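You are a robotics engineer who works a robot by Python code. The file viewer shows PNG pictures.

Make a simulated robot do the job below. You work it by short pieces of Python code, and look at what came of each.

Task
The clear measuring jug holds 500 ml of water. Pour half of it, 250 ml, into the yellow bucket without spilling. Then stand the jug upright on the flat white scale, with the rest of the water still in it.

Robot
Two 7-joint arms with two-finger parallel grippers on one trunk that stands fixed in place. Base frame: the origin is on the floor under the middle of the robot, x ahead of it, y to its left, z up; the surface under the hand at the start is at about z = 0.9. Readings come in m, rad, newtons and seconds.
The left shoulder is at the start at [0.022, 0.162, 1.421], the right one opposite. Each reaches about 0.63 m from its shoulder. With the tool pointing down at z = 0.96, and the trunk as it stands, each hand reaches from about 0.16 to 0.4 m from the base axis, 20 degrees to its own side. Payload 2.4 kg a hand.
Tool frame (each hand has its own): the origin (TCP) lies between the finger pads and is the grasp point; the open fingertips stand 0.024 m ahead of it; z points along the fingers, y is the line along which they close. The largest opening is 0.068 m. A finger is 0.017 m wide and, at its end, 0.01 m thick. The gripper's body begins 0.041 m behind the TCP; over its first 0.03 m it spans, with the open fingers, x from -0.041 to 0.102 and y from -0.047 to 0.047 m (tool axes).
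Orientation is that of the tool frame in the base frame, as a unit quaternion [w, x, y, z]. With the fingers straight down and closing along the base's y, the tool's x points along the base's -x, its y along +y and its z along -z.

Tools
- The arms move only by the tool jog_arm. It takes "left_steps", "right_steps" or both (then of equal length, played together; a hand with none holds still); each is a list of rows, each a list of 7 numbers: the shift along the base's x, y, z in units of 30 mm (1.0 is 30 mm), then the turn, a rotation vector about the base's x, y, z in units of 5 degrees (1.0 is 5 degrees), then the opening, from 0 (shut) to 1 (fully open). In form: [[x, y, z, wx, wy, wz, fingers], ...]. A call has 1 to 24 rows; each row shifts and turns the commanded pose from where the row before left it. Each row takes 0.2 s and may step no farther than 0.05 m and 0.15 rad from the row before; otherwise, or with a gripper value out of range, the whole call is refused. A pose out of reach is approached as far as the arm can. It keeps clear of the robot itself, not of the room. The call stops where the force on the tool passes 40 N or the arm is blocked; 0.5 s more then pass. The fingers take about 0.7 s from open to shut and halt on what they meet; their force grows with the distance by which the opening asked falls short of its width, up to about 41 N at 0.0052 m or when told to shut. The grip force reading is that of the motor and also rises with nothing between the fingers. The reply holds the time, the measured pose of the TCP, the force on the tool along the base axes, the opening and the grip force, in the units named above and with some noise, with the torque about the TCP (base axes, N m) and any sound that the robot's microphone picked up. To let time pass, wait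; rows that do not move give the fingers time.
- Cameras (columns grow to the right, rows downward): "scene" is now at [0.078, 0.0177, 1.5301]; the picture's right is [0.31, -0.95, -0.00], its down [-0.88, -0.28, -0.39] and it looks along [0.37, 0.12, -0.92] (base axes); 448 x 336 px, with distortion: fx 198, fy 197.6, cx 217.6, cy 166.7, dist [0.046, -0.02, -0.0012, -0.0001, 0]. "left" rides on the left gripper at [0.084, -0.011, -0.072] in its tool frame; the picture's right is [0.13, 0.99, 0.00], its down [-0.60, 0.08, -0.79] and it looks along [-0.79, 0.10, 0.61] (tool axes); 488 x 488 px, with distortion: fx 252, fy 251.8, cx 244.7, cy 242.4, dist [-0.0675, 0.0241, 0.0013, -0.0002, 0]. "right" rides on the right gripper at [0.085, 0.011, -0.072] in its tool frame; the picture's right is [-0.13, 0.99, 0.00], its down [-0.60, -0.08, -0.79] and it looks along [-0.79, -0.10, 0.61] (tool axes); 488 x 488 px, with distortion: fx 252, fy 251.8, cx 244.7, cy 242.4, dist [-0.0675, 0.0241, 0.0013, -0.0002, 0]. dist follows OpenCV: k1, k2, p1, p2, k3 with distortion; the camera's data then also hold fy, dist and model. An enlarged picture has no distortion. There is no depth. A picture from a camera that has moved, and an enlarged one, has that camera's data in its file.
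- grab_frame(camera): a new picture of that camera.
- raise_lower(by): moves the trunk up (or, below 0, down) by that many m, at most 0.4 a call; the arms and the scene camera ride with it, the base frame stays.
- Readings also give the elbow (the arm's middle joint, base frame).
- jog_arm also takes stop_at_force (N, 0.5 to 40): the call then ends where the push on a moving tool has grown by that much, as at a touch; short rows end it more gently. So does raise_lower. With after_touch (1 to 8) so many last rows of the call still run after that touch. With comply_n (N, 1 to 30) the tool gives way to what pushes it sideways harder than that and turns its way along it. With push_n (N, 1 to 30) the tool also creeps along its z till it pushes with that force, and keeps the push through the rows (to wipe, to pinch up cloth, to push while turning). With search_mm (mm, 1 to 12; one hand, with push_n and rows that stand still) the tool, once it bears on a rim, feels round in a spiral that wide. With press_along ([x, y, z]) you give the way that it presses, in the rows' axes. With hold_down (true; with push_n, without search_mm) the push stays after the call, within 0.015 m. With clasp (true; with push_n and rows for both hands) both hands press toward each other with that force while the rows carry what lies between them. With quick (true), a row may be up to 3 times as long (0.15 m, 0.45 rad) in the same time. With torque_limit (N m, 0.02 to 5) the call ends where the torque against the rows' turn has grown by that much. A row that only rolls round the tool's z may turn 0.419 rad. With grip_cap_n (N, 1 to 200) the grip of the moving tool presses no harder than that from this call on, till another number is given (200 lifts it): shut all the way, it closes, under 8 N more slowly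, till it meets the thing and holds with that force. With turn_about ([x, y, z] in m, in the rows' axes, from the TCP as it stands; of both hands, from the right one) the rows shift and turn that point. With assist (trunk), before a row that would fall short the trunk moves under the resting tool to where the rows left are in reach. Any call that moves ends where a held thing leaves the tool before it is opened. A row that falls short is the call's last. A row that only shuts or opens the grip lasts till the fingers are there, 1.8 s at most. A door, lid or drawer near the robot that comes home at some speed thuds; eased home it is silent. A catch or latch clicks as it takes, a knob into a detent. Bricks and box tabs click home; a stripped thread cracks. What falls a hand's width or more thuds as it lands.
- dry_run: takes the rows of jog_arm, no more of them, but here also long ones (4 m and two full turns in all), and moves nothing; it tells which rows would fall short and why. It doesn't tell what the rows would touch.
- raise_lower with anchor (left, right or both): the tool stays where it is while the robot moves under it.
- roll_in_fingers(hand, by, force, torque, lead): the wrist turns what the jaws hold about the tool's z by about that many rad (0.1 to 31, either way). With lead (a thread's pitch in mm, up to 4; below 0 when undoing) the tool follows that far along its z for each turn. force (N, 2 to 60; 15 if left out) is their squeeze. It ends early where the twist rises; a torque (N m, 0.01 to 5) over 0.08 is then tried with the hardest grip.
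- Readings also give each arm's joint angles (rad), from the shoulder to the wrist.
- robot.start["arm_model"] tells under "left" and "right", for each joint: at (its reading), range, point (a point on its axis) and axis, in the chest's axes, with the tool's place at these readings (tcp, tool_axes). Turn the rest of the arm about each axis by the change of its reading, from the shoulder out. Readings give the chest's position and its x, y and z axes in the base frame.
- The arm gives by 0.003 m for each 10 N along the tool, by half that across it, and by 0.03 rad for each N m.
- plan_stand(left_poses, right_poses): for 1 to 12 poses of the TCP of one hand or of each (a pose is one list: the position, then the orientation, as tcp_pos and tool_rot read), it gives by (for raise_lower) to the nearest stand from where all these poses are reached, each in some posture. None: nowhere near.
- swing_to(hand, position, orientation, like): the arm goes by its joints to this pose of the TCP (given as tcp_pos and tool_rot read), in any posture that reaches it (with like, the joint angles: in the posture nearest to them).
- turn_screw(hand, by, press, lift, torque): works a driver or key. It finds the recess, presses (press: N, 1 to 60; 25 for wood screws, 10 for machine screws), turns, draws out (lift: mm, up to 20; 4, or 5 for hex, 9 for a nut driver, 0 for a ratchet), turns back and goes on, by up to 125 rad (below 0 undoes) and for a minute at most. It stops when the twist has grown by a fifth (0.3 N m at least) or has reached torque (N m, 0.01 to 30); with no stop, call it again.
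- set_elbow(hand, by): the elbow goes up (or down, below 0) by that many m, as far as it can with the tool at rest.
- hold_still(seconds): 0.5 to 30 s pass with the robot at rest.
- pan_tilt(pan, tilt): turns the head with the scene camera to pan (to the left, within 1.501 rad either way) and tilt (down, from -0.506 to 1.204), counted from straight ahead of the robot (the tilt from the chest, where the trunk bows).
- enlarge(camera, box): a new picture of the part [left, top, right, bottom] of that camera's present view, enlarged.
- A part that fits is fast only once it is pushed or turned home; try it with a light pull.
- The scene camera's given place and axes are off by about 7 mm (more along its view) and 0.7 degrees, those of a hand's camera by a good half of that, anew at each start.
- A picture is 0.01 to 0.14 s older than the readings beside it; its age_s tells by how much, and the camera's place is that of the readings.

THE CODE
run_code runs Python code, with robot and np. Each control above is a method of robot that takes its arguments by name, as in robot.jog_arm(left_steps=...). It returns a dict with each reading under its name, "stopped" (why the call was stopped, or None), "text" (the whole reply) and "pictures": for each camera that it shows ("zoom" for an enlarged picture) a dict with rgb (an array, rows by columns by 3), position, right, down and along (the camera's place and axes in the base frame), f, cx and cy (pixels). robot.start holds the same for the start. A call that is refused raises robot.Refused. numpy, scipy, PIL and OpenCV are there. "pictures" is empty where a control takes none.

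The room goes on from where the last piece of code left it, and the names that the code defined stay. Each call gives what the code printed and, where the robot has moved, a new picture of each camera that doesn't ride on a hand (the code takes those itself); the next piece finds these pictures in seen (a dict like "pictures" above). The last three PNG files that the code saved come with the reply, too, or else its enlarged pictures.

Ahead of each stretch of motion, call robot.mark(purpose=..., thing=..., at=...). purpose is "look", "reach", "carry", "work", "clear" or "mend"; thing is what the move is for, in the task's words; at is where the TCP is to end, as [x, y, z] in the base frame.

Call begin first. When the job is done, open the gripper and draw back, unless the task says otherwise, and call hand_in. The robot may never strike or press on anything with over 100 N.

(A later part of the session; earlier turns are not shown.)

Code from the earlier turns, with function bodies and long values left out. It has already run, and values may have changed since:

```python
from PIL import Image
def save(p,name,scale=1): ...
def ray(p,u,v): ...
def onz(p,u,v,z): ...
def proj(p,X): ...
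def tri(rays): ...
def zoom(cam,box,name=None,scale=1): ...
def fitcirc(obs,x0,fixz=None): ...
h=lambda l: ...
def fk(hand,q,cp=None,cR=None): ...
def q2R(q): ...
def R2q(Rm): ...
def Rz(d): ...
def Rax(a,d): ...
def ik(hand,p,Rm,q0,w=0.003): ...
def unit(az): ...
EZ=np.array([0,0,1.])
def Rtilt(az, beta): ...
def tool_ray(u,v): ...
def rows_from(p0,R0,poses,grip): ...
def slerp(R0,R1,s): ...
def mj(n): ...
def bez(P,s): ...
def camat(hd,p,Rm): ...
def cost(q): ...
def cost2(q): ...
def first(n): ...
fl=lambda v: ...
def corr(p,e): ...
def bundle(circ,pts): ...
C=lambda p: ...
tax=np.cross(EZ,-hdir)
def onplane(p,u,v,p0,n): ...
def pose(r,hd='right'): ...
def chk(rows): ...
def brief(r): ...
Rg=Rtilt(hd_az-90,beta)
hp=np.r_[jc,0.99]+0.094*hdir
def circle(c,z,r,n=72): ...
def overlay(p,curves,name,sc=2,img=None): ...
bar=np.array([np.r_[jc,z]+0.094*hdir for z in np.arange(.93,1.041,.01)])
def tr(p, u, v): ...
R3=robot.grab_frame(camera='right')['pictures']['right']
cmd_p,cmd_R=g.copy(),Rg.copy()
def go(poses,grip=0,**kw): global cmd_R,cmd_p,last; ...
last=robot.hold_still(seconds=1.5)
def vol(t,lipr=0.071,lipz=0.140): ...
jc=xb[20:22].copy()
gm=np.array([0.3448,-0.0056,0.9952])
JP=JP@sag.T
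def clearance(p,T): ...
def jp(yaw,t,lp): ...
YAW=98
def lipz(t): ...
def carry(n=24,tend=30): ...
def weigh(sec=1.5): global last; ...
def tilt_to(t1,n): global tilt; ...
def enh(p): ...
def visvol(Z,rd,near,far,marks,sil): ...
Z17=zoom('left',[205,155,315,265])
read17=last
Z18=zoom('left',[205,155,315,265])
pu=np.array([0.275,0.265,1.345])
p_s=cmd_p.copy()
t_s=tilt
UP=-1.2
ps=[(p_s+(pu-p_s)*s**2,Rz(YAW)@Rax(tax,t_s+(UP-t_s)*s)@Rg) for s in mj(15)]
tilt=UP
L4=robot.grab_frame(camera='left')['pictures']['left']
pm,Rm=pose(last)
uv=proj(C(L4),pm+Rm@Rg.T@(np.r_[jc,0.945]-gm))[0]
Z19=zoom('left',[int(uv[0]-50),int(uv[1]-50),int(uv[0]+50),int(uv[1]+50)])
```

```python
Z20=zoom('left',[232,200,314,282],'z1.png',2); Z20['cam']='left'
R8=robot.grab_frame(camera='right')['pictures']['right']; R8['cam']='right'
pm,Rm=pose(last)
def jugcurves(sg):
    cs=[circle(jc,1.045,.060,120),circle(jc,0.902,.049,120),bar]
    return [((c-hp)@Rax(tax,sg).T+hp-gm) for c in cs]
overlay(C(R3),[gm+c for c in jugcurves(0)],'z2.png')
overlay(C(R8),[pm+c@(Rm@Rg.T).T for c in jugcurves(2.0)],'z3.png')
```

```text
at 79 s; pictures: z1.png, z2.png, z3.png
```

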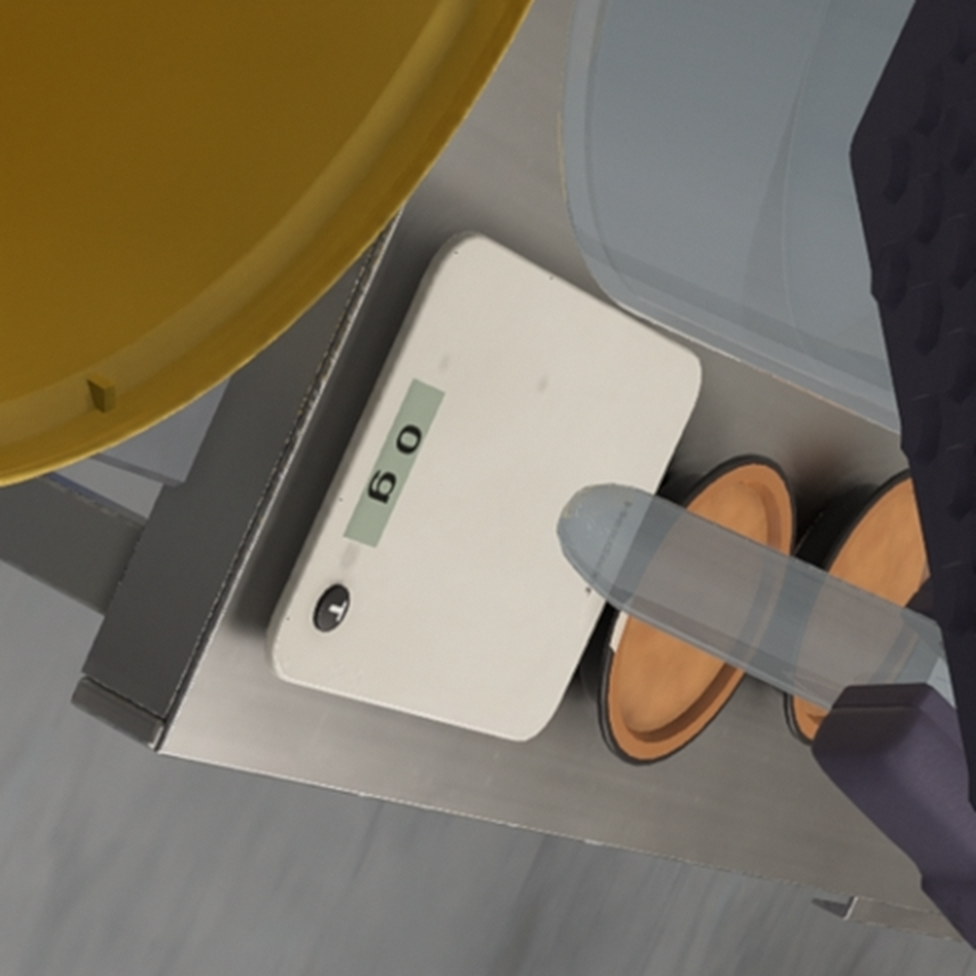

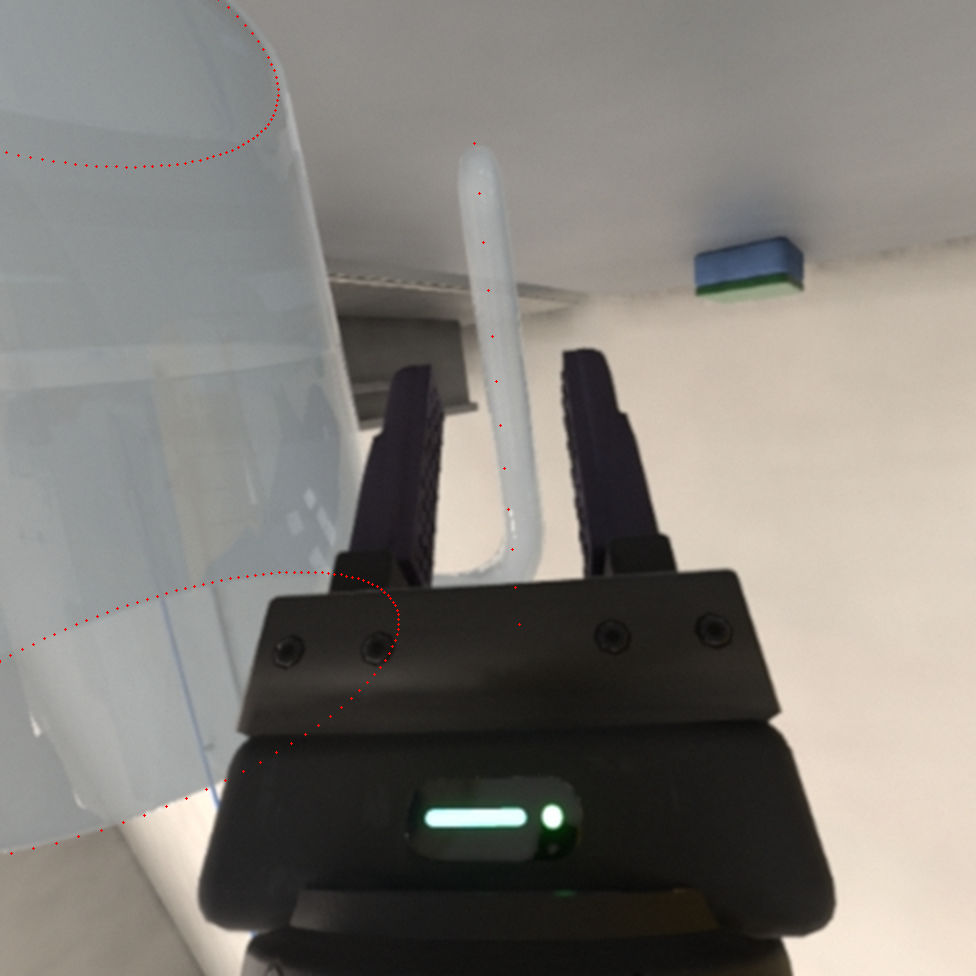

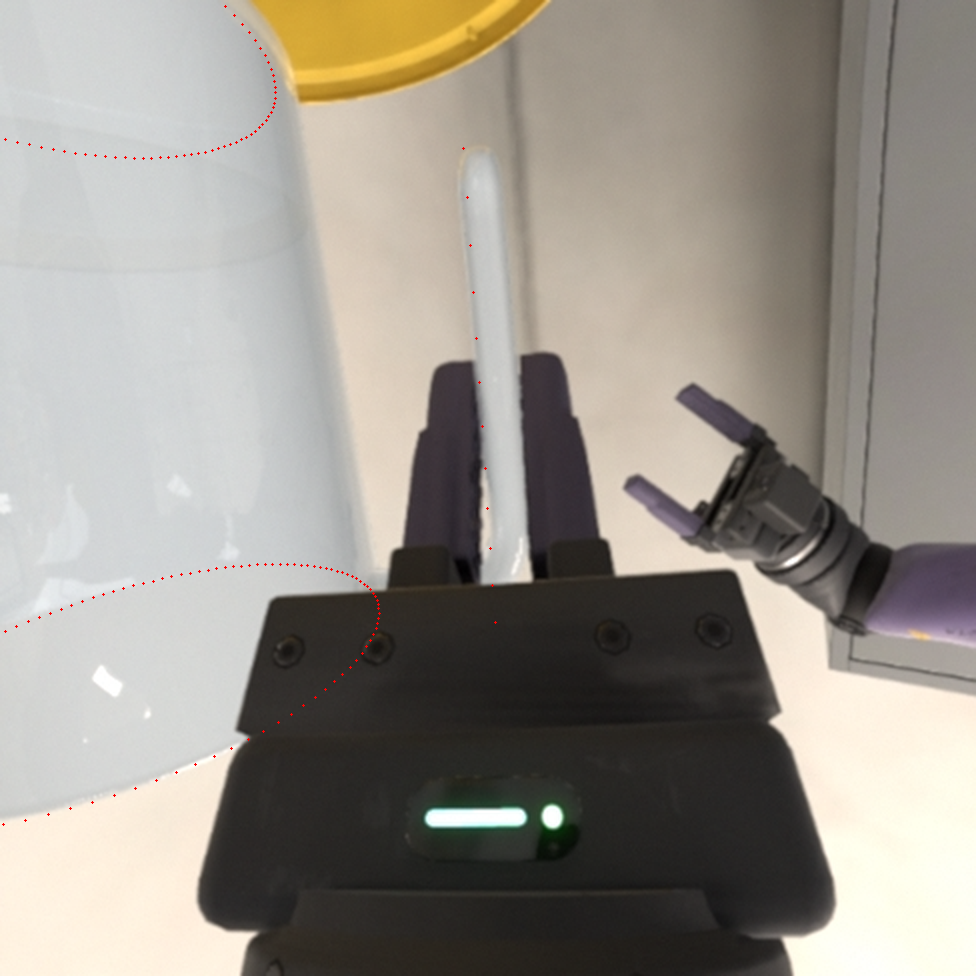

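```python
for nm,uv in dict(FL=(466,240),FR=(697,358),NR=(533,737),NL=(279,670),dispA=(445,392),dispB=(376,548)).items(): print(nm,onz(C(Z20),uv[0]/2,uv[1]/2,0.915))
SC=np.array([0.264,-0.378]); YS=-28; UP=-2.2
def place(dz):
    T=Rz(YS); return np.r_[SC,0]+T@(gm-np.r_[jc,0])+dz*EZ, T@Rax(tax,UP)@Rg
pe,Re=place(0.015+0.025)
ctrl=[cmd_p,cmd_p+[0.11,-0.24,0.0],pe+[0.04,0.04,0.17],pe]
ps=[]
for s in mj(24):
    yaw=YAW+(YS-YAW)*s; ps.append((bez(ctrl,s),Rz(yaw)@Rax(tax,tilt+(UP-tilt)*s)@Rg))
rows=rows_from(cmd_p,cmd_R,ps,0); c_=chk(rows); print(c_,pe)
q=np.array(last['right_joint angles']); worst=[]
def segd(X,a,b):
    t=np.clip((X-a)@(b-a)/((b-a)@(b-a)),0,1); return np.linalg.norm(X-a-t[:,None]*(b-a),axis=1).min()
for i,(p,Rm) in enumerate(ps):
    q,e=ik('right',p,Rm,q); T=Rm@Rg.T; X=p+JP@T.T; a=fk('right',q)[2]
    worst.append((clearance(p,T),min(segd(X,a[1],a[3]),segd(X,a[3],a[5])),X[:,0].min(),e))
    if i%3==2: print(p,q,np.array(worst[-1]))
worst=np.array(worst)
d=robot.dry_run(right_steps=rows); print(d['text'])
if c_[1]<0.0499 and c_[2]<0.149 and worst[:,0].min()>0.04 and worst[:,1].min()>0.08 and 'every row' in d['text']:
    robot.mark(purpose="carry",thing="clear measuring jug onto the flat white scale",at=fl(place(0.015)[0]))
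    go(ps); tilt=UP
    Z21=zoom('left',[228,190,328,290],'z1.png',2); Z21['cam']='left'
    R9=robot.grab_frame(camera='right')['pictures']['right']; R9['cam']='right'; save(R9,'z2.png',2)
```

```text
FL [ 0.3397 -0.2722  0.915 ]
FR [ 0.3427 -0.4686  0.915 ]
NR [ 0.1772 -0.4751  0.915 ]
NL [ 0.1771 -0.2753  0.915 ]
dispA [ 0.2891 -0.301   0.915 ]
dispB [ 0.2287 -0.3016  0.915 ]
(24, np.float64(0.048559908914932254), np.float64(0.13713083145262278)) [ 0.3447 -0.3304  1.0352]
[0.2886 0.2337 1.3442] [ 1.9504 -0.2026 -1.7511  1.643  -2.0555  0.7931 -1.9479] [0.0854 0.1178 0.2871 0.    ]
[0.3188 0.1483 1.3352] [ 1.956   0.0547 -1.8056  1.9377 -2.2143  0.9671 -1.6794] [0.0768 0.1178 0.3192 0.    ]
[0.3485 0.0256 1.3065] [ 1.9248  0.3897 -1.9416  2.2199 -2.3921  1.1731 -1.439 ] [0.1239 0.1175 0.33   0.    ]
[ 0.3661 -0.1077  1.2538] [ 1.8222  0.7291 -2.1434  2.3166 -2.6313  1.3128 -1.2721] [0.2229 0.1155 0.3113 0.    ]
[ 0.3685 -0.2209  1.184 ] [ 1.6407  0.9153 -2.2691  2.1484 -2.8149  1.343  -1.0773] [0.2744 0.1156 0.2768 0.    ]
[ 0.3603 -0.2929  1.1123] [ 1.4105  0.8819 -2.268   1.8255 -2.8109  1.3226 -0.8349] [0.2879 0.117  0.2402 0.    ]
[ 0.3497 -0.3238  1.0569] [ 1.2145  0.7633 -2.2179  1.5049 -2.7076  1.2798 -0.6852] [0.2877 0.1178 0.213  0.    ]
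[ 0.3447 -0.3304  1.0352] [ 1.1343  0.6988 -2.1906  1.3563 -2.6505  1.2549 -0.6466] [0.2876 0.1179 0.1998 0.    ]
every row is in reach
rows (24, np.float64(0.048559908914932254), np.float64(0.13713083145262278)) err [-0.0005 -0.0031  0.0009] [-0.0966  0.1516 -0.233 ]
{'stopped': None, 'clock': 85.6, 'right_tcp_pos': [0.3442, -0.3335, 1.0361], 'right_tool_rot': [0.351, 0.464, 0.778, -0.236], 'right_ft_force': [-0.1, 0.5, -4.3], 'right_torque': [0.2, -0.28, -0.04], 'right_gripper_width': 0.0097, 'right_grasp_force': 41.0, 'right_joint angles': [1.112, 0.737, -2.149, 1.388, -2.684, 1.274, -0.658], 'right_elbow': [0.1865, -0.3106, 1.325], "right joints allow a turn about the tool's z of": [3.84, -2.443], 'chest position': [0.0078, 0.0026, 1.4205]}
at 86 s; pictures: scene, z1.png, z2.png
```

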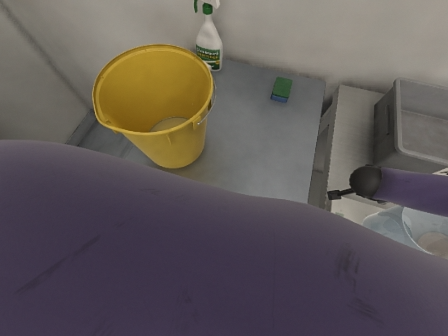

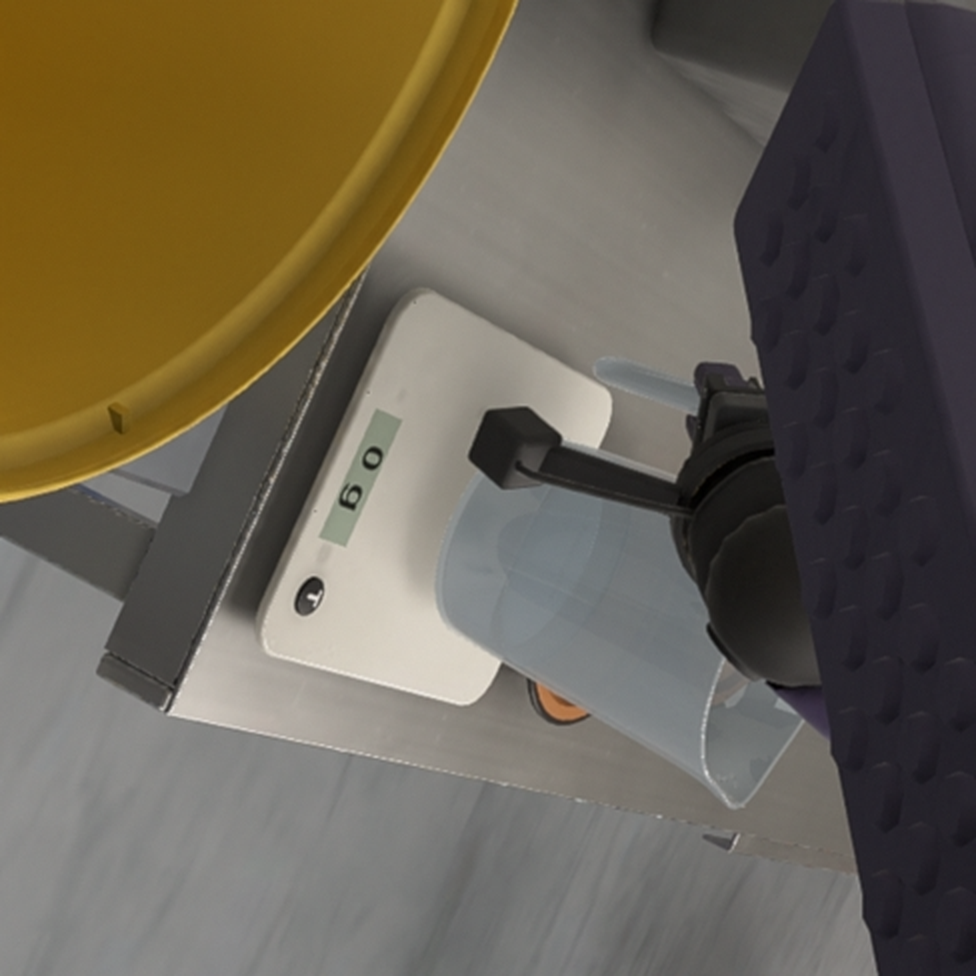

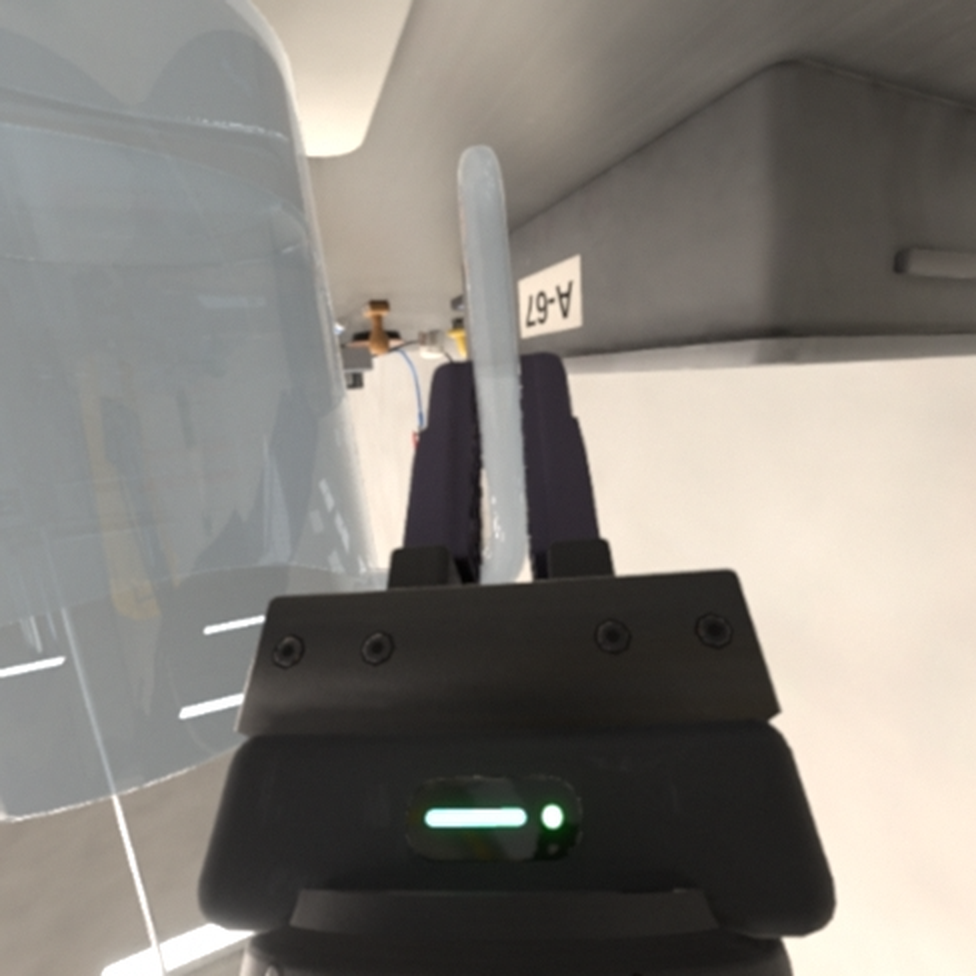

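```python
dz=np.cumsum([.003,.004,.004,.003,.002]+[.0015]*14)
go([(cmd_p-d_*EZ,cmd_R) for d_ in dz],stop_at_force=3.0)
f=weigh(0.6)
Z22=zoom('left',[228,190,328,290],'z1.png',2); Z22['cam']='left'
R10=robot.grab_frame(camera='right')['pictures']['right']; R10['cam']='right'; save(R10,'z2.png',2)
```

```text
rows (19, np.float64(0.0040000000000000036), np.float64(0.0)) err [-0.002  -0.0037  0.0155] [-0.0966  0.1516 -0.233 ]
{'stopped': "stopped in row 11 (right hand): the force on the tool changed by as much as was asked; the commanded pose now lies on the row's line, as far along as the tool got", 'clock': 88.3, 'right_tcp_pos': [0.3427, -0.3341, 1.0137], 'right_tool_rot': [0.351, 0.464, 0.778, -0.236], 'right_ft_force': [0.0, 0.2, -4.0], 'right_torque': [0.14, -0.26, 0.01], 'right_gripper_width': 0.0097, 'right_grasp_force': 40.6, 'right_joint angles': [1.045, 0.677, -2.143, 1.264, -2.691, 1.215, -0.642], 'right_elbow': [0.1881, -0.2959, 1.3062], "right joints allow a turn about the tool's z of": [3.84, -2.443], 'chest position': [0.0079, 0.0023, 1.4204]}
["stopped in row 11 (right hand): the force on the tool changed by as much as was asked; the commanded pose now lies on the row's line, as far along as the tool got"]
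t 88.9 tilt -2.2 F [ 0.15 -0.17 -3.2 ] 3.208 tq [0.12, -0.22, -0.01] []
at 89 s; pictures: scene, z1.png, z2.png
```

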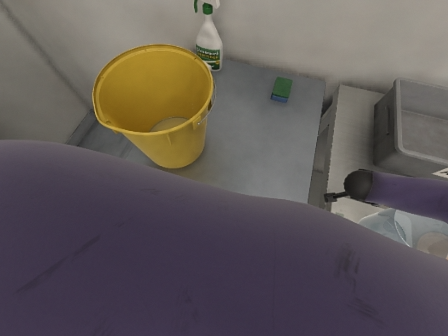

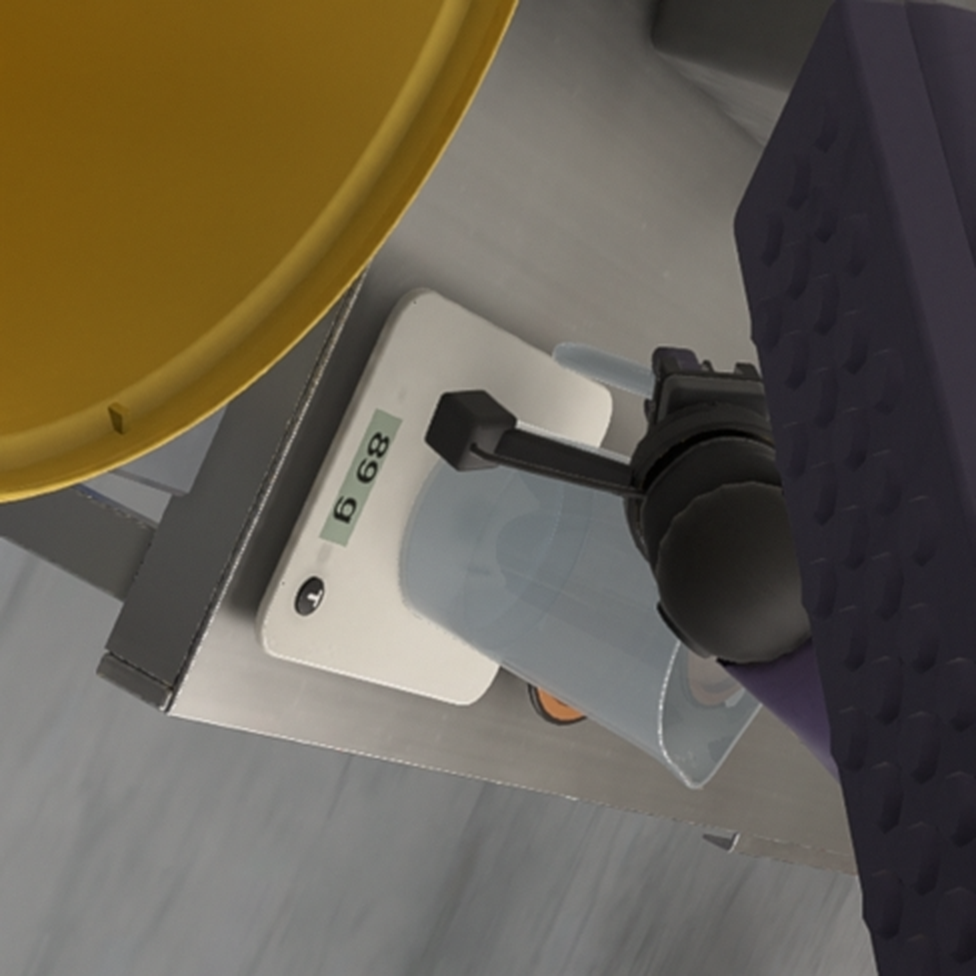

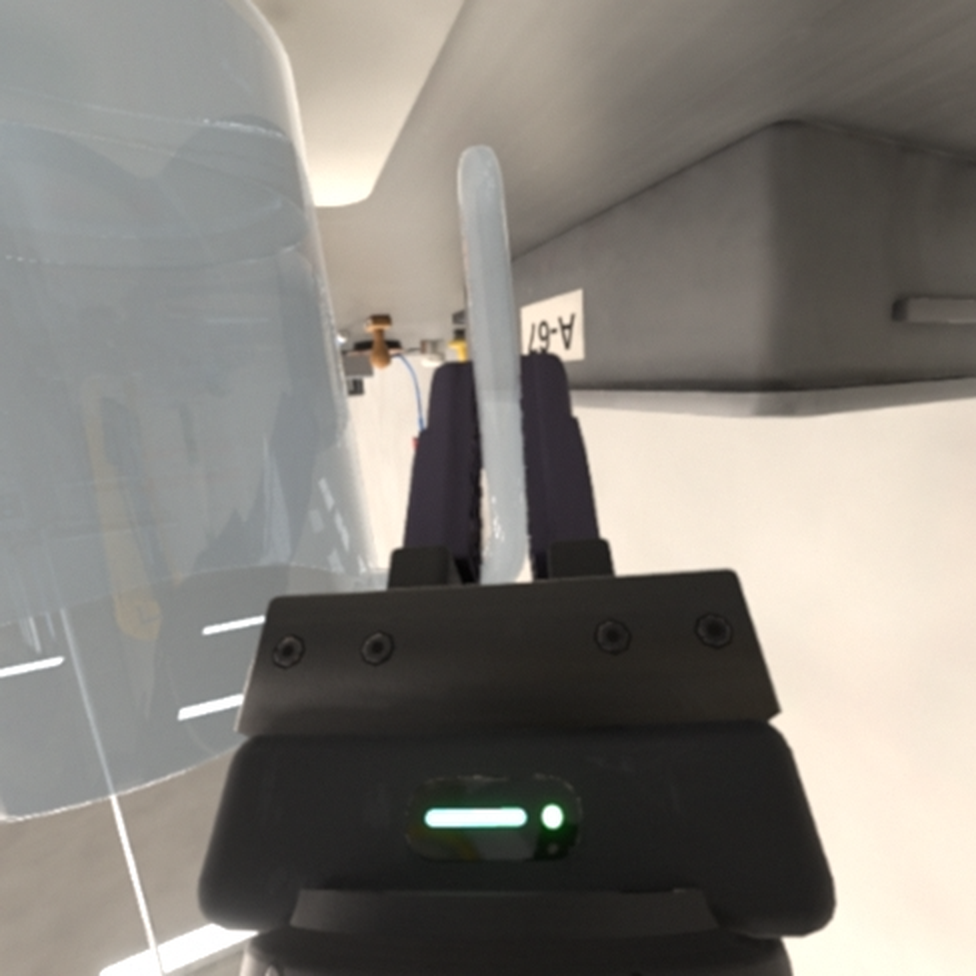

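```python
go([(cmd_p-0.0008*EZ,cmd_R),(cmd_p-0.0015*EZ,cmd_R)])
zt=cmd_R[:,2]; pend=cmd_p-0.11*zt+0.07*EZ
robot.mark(purpose="clear",thing="clear measuring jug",at=fl(pend))
go([(cmd_p,cmd_R)],grip=0.44)
Z22=zoom('left',[228,190,328,290],'z1.png',2)
R10=robot.grab_frame(camera='right')['pictures']['right']; save(R10,'z2.png',2)
```

```text
rows (2, np.float64(0.0007999999999999119), np.float64(0.0)) err [-0.0001  0.0002  0.0012] [-0.1826 -0.0089  0.076 ]
{'stopped': None, 'clock': 89.4, 'right_tcp_pos': [0.3426, -0.3339, 1.0134], 'right_tool_rot': [0.352, 0.463, 0.778, -0.237], 'right_ft_force': [1.0, -1.1, 0.9], 'right_torque': [0.06, -0.1, 0.06], 'right_gripper_width': 0.0097, 'right_grasp_force': 40.9, 'right_joint angles': [1.044, 0.674, -2.143, 1.257, -2.688, 1.213, -0.646], 'right_elbow': [0.1849, -0.2961, 1.3067], "right joints allow a turn about the tool's z of": [3.84, -2.443], 'chest position': [0.0076, 0.003, 1.4205]}
rows (1, np.float64(0.0), np.float64(0.0)) err [-0.0001 -0.0001  0.0017] [-0.1826 -0.0089  0.076 ]
{'stopped': None, 'clock': 90.8, 'right_tcp_pos': [0.3426, -0.3342, 1.0139], 'right_tool_rot': [0.352, 0.463, 0.778, -0.237], 'right_ft_force': [-0.4, 0.5, 0.4], 'right_mean force': [0.41, 0.3, -1.13], 'right_torque': [0.0, 0.02, -0.01], 'right_gripper_width': 0.0296, 'right_grasp_force': 0.0, 'right_joint angles': [1.045, 0.675, -2.145, 1.257, -2.688, 1.211, -0.648], 'right_elbow': [0.1852, -0.2948, 1.3047], "right joints allow a turn about the tool's z of": [3.84, -2.443], 'chest position': [0.006, 0.0025, 1.4208]}
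at 91 s; pictures: scene, z1.png, z2.png
```

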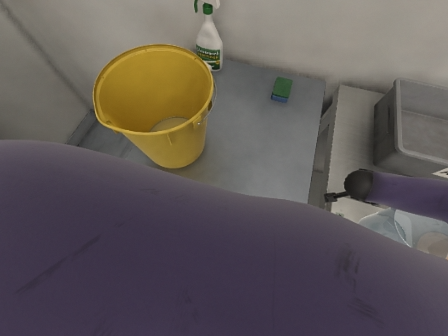

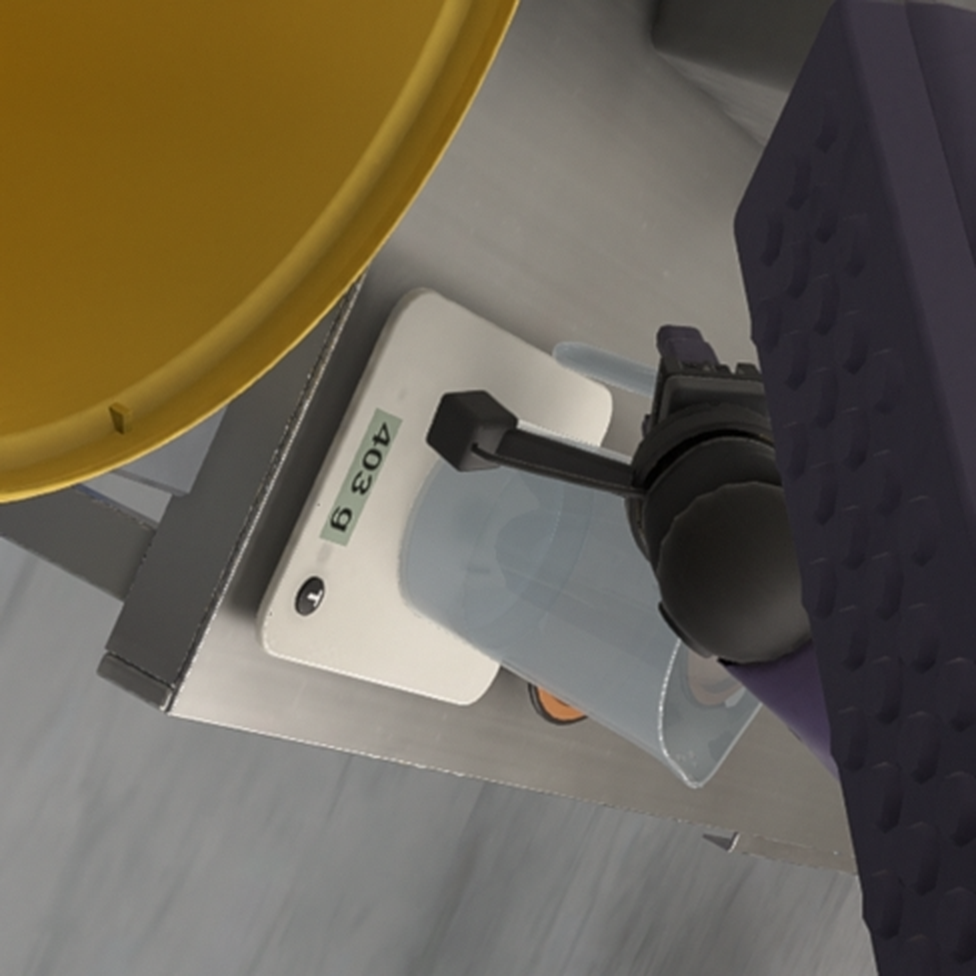

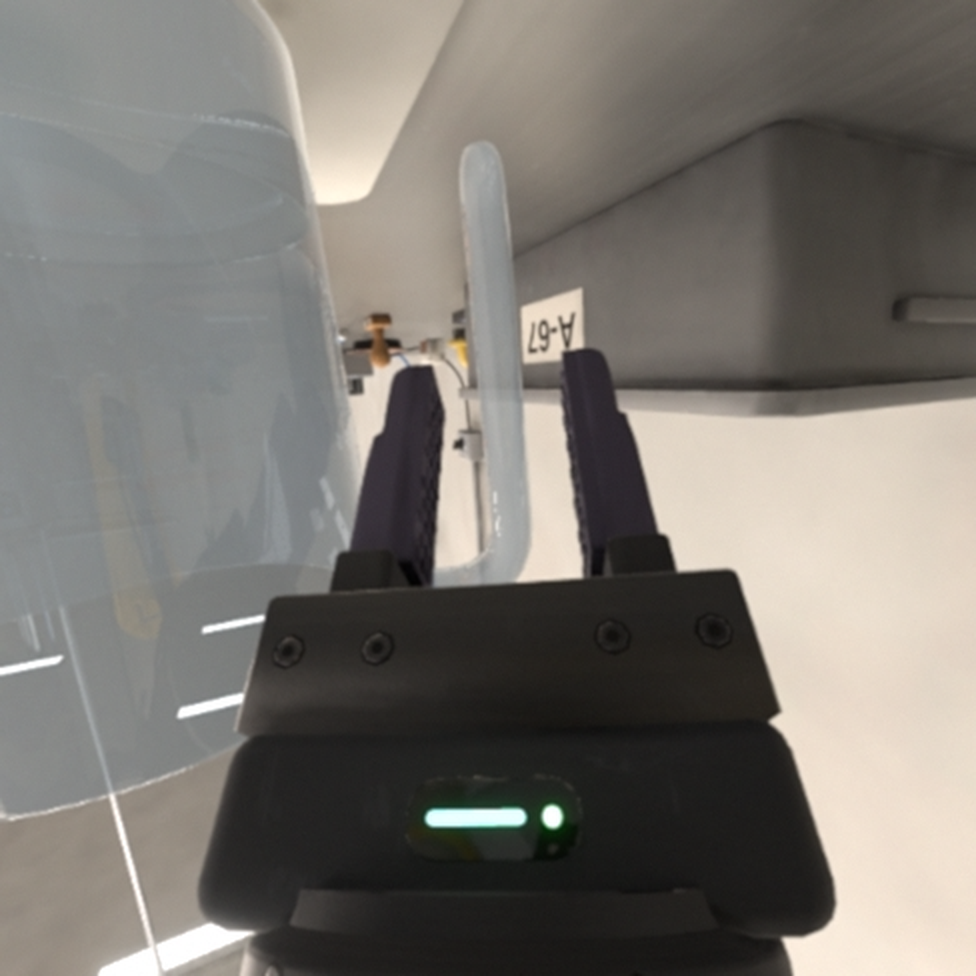

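```python
p_s=cmd_p.copy(); ss=mj(11)
ps=[(bez([p_s,p_s-0.06*zt,p_s-0.115*zt,pend],s),cmd_R) for s in ss]
gr=[0.44 if np.linalg.norm(p-p_s)<0.1 else 1.0 for p,_ in ps]
d=robot.dry_run(right_steps=rows_from(cmd_p,cmd_R,ps,gr)); print(d['text'])
if 'every row' in d['text']:
    go(ps,grip=gr)
    Z22=zoom('left',[228,190,328,290],'z1.png',2)
    R10=robot.grab_frame(camera='right')['pictures']['right']; save(R10,'z2.png',2)
    zoom('scene',[60,20,330,222],'z3.png',2)
```

```text
every row is in reach
rows (11, np.float64(0.022102936325684382), np.float64(0.0)) err [ 0.0012  0.0011 -0.    ] [ 0.0588 -0.2174  0.2768]
{'stopped': None, 'clock': 93.5, 'right_tcp_pos': [0.3079, -0.2567, 1.1528], 'right_tool_rot': [0.353, 0.463, 0.779, -0.234], 'right_ft_force': [0.6, 0.7, -0.6], 'right_torque': [0.01, -0.02, -0.02], 'right_gripper_width': 0.0676, 'right_grasp_force': 0.0, 'right_joint angles': [1.361, 0.852, -2.059, 2.08, -2.55, 1.831, -0.625], 'right_elbow': [0.1874, -0.3278, 1.3731], "right joints allow a turn about the tool's z of": [3.665, -2.618], 'chest position': [0.0059, 0.0027, 1.4208]}
at 93 s; pictures: scene, z1.png, z2.png, z3.png
```

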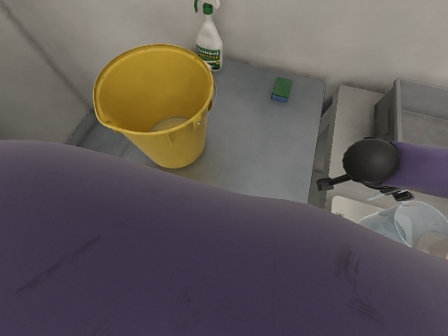

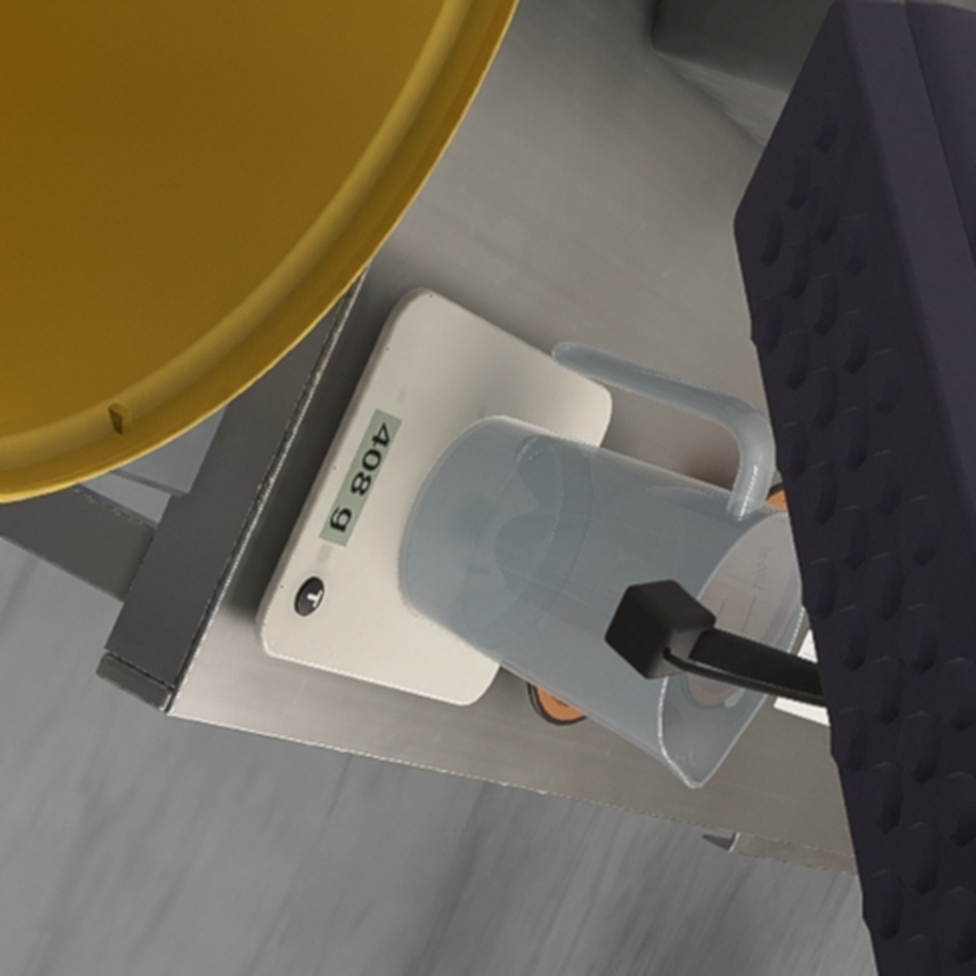

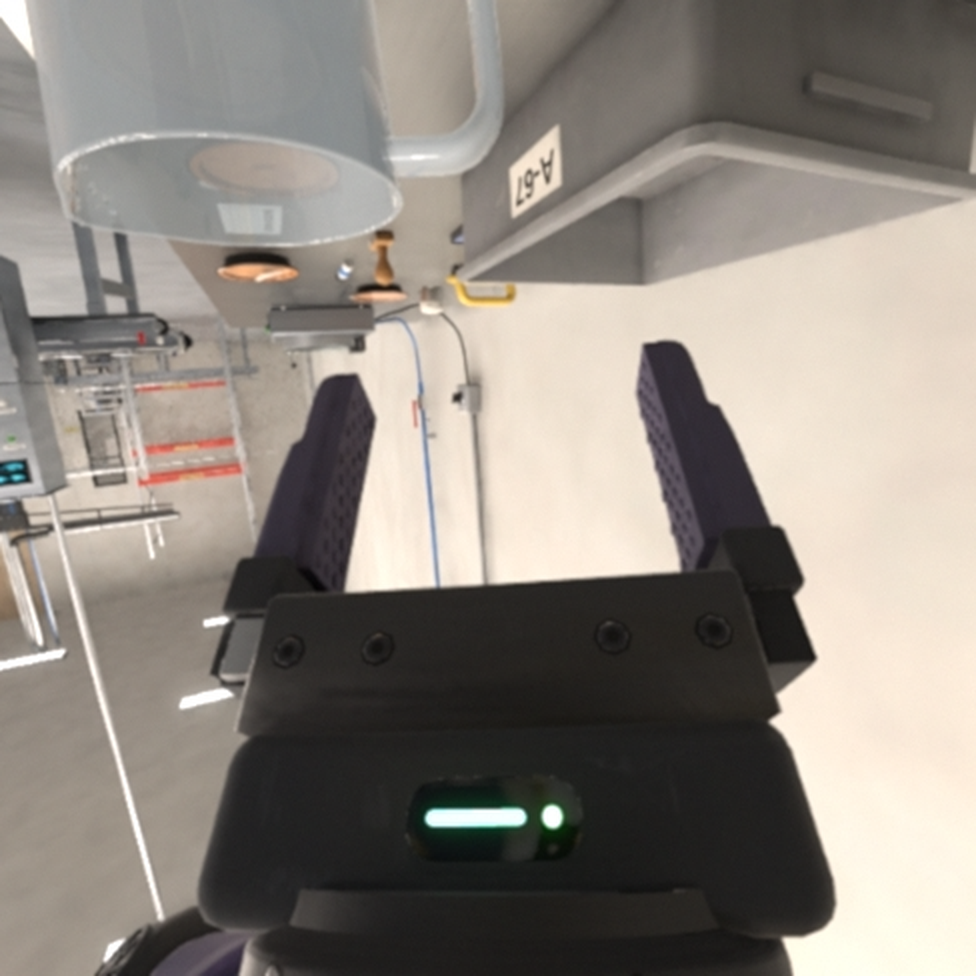

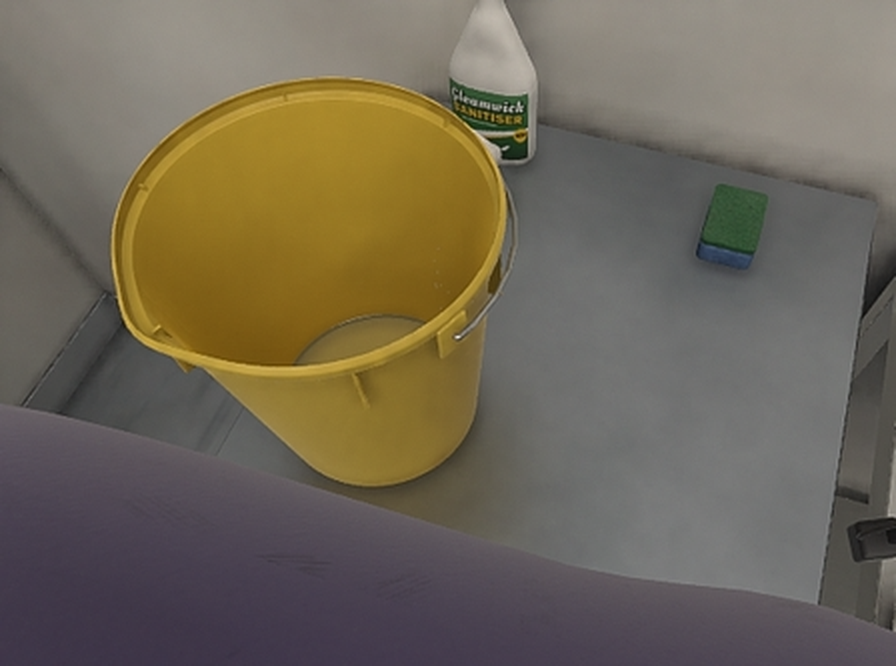

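Request:
hand_in()

```text
Handed in.
```

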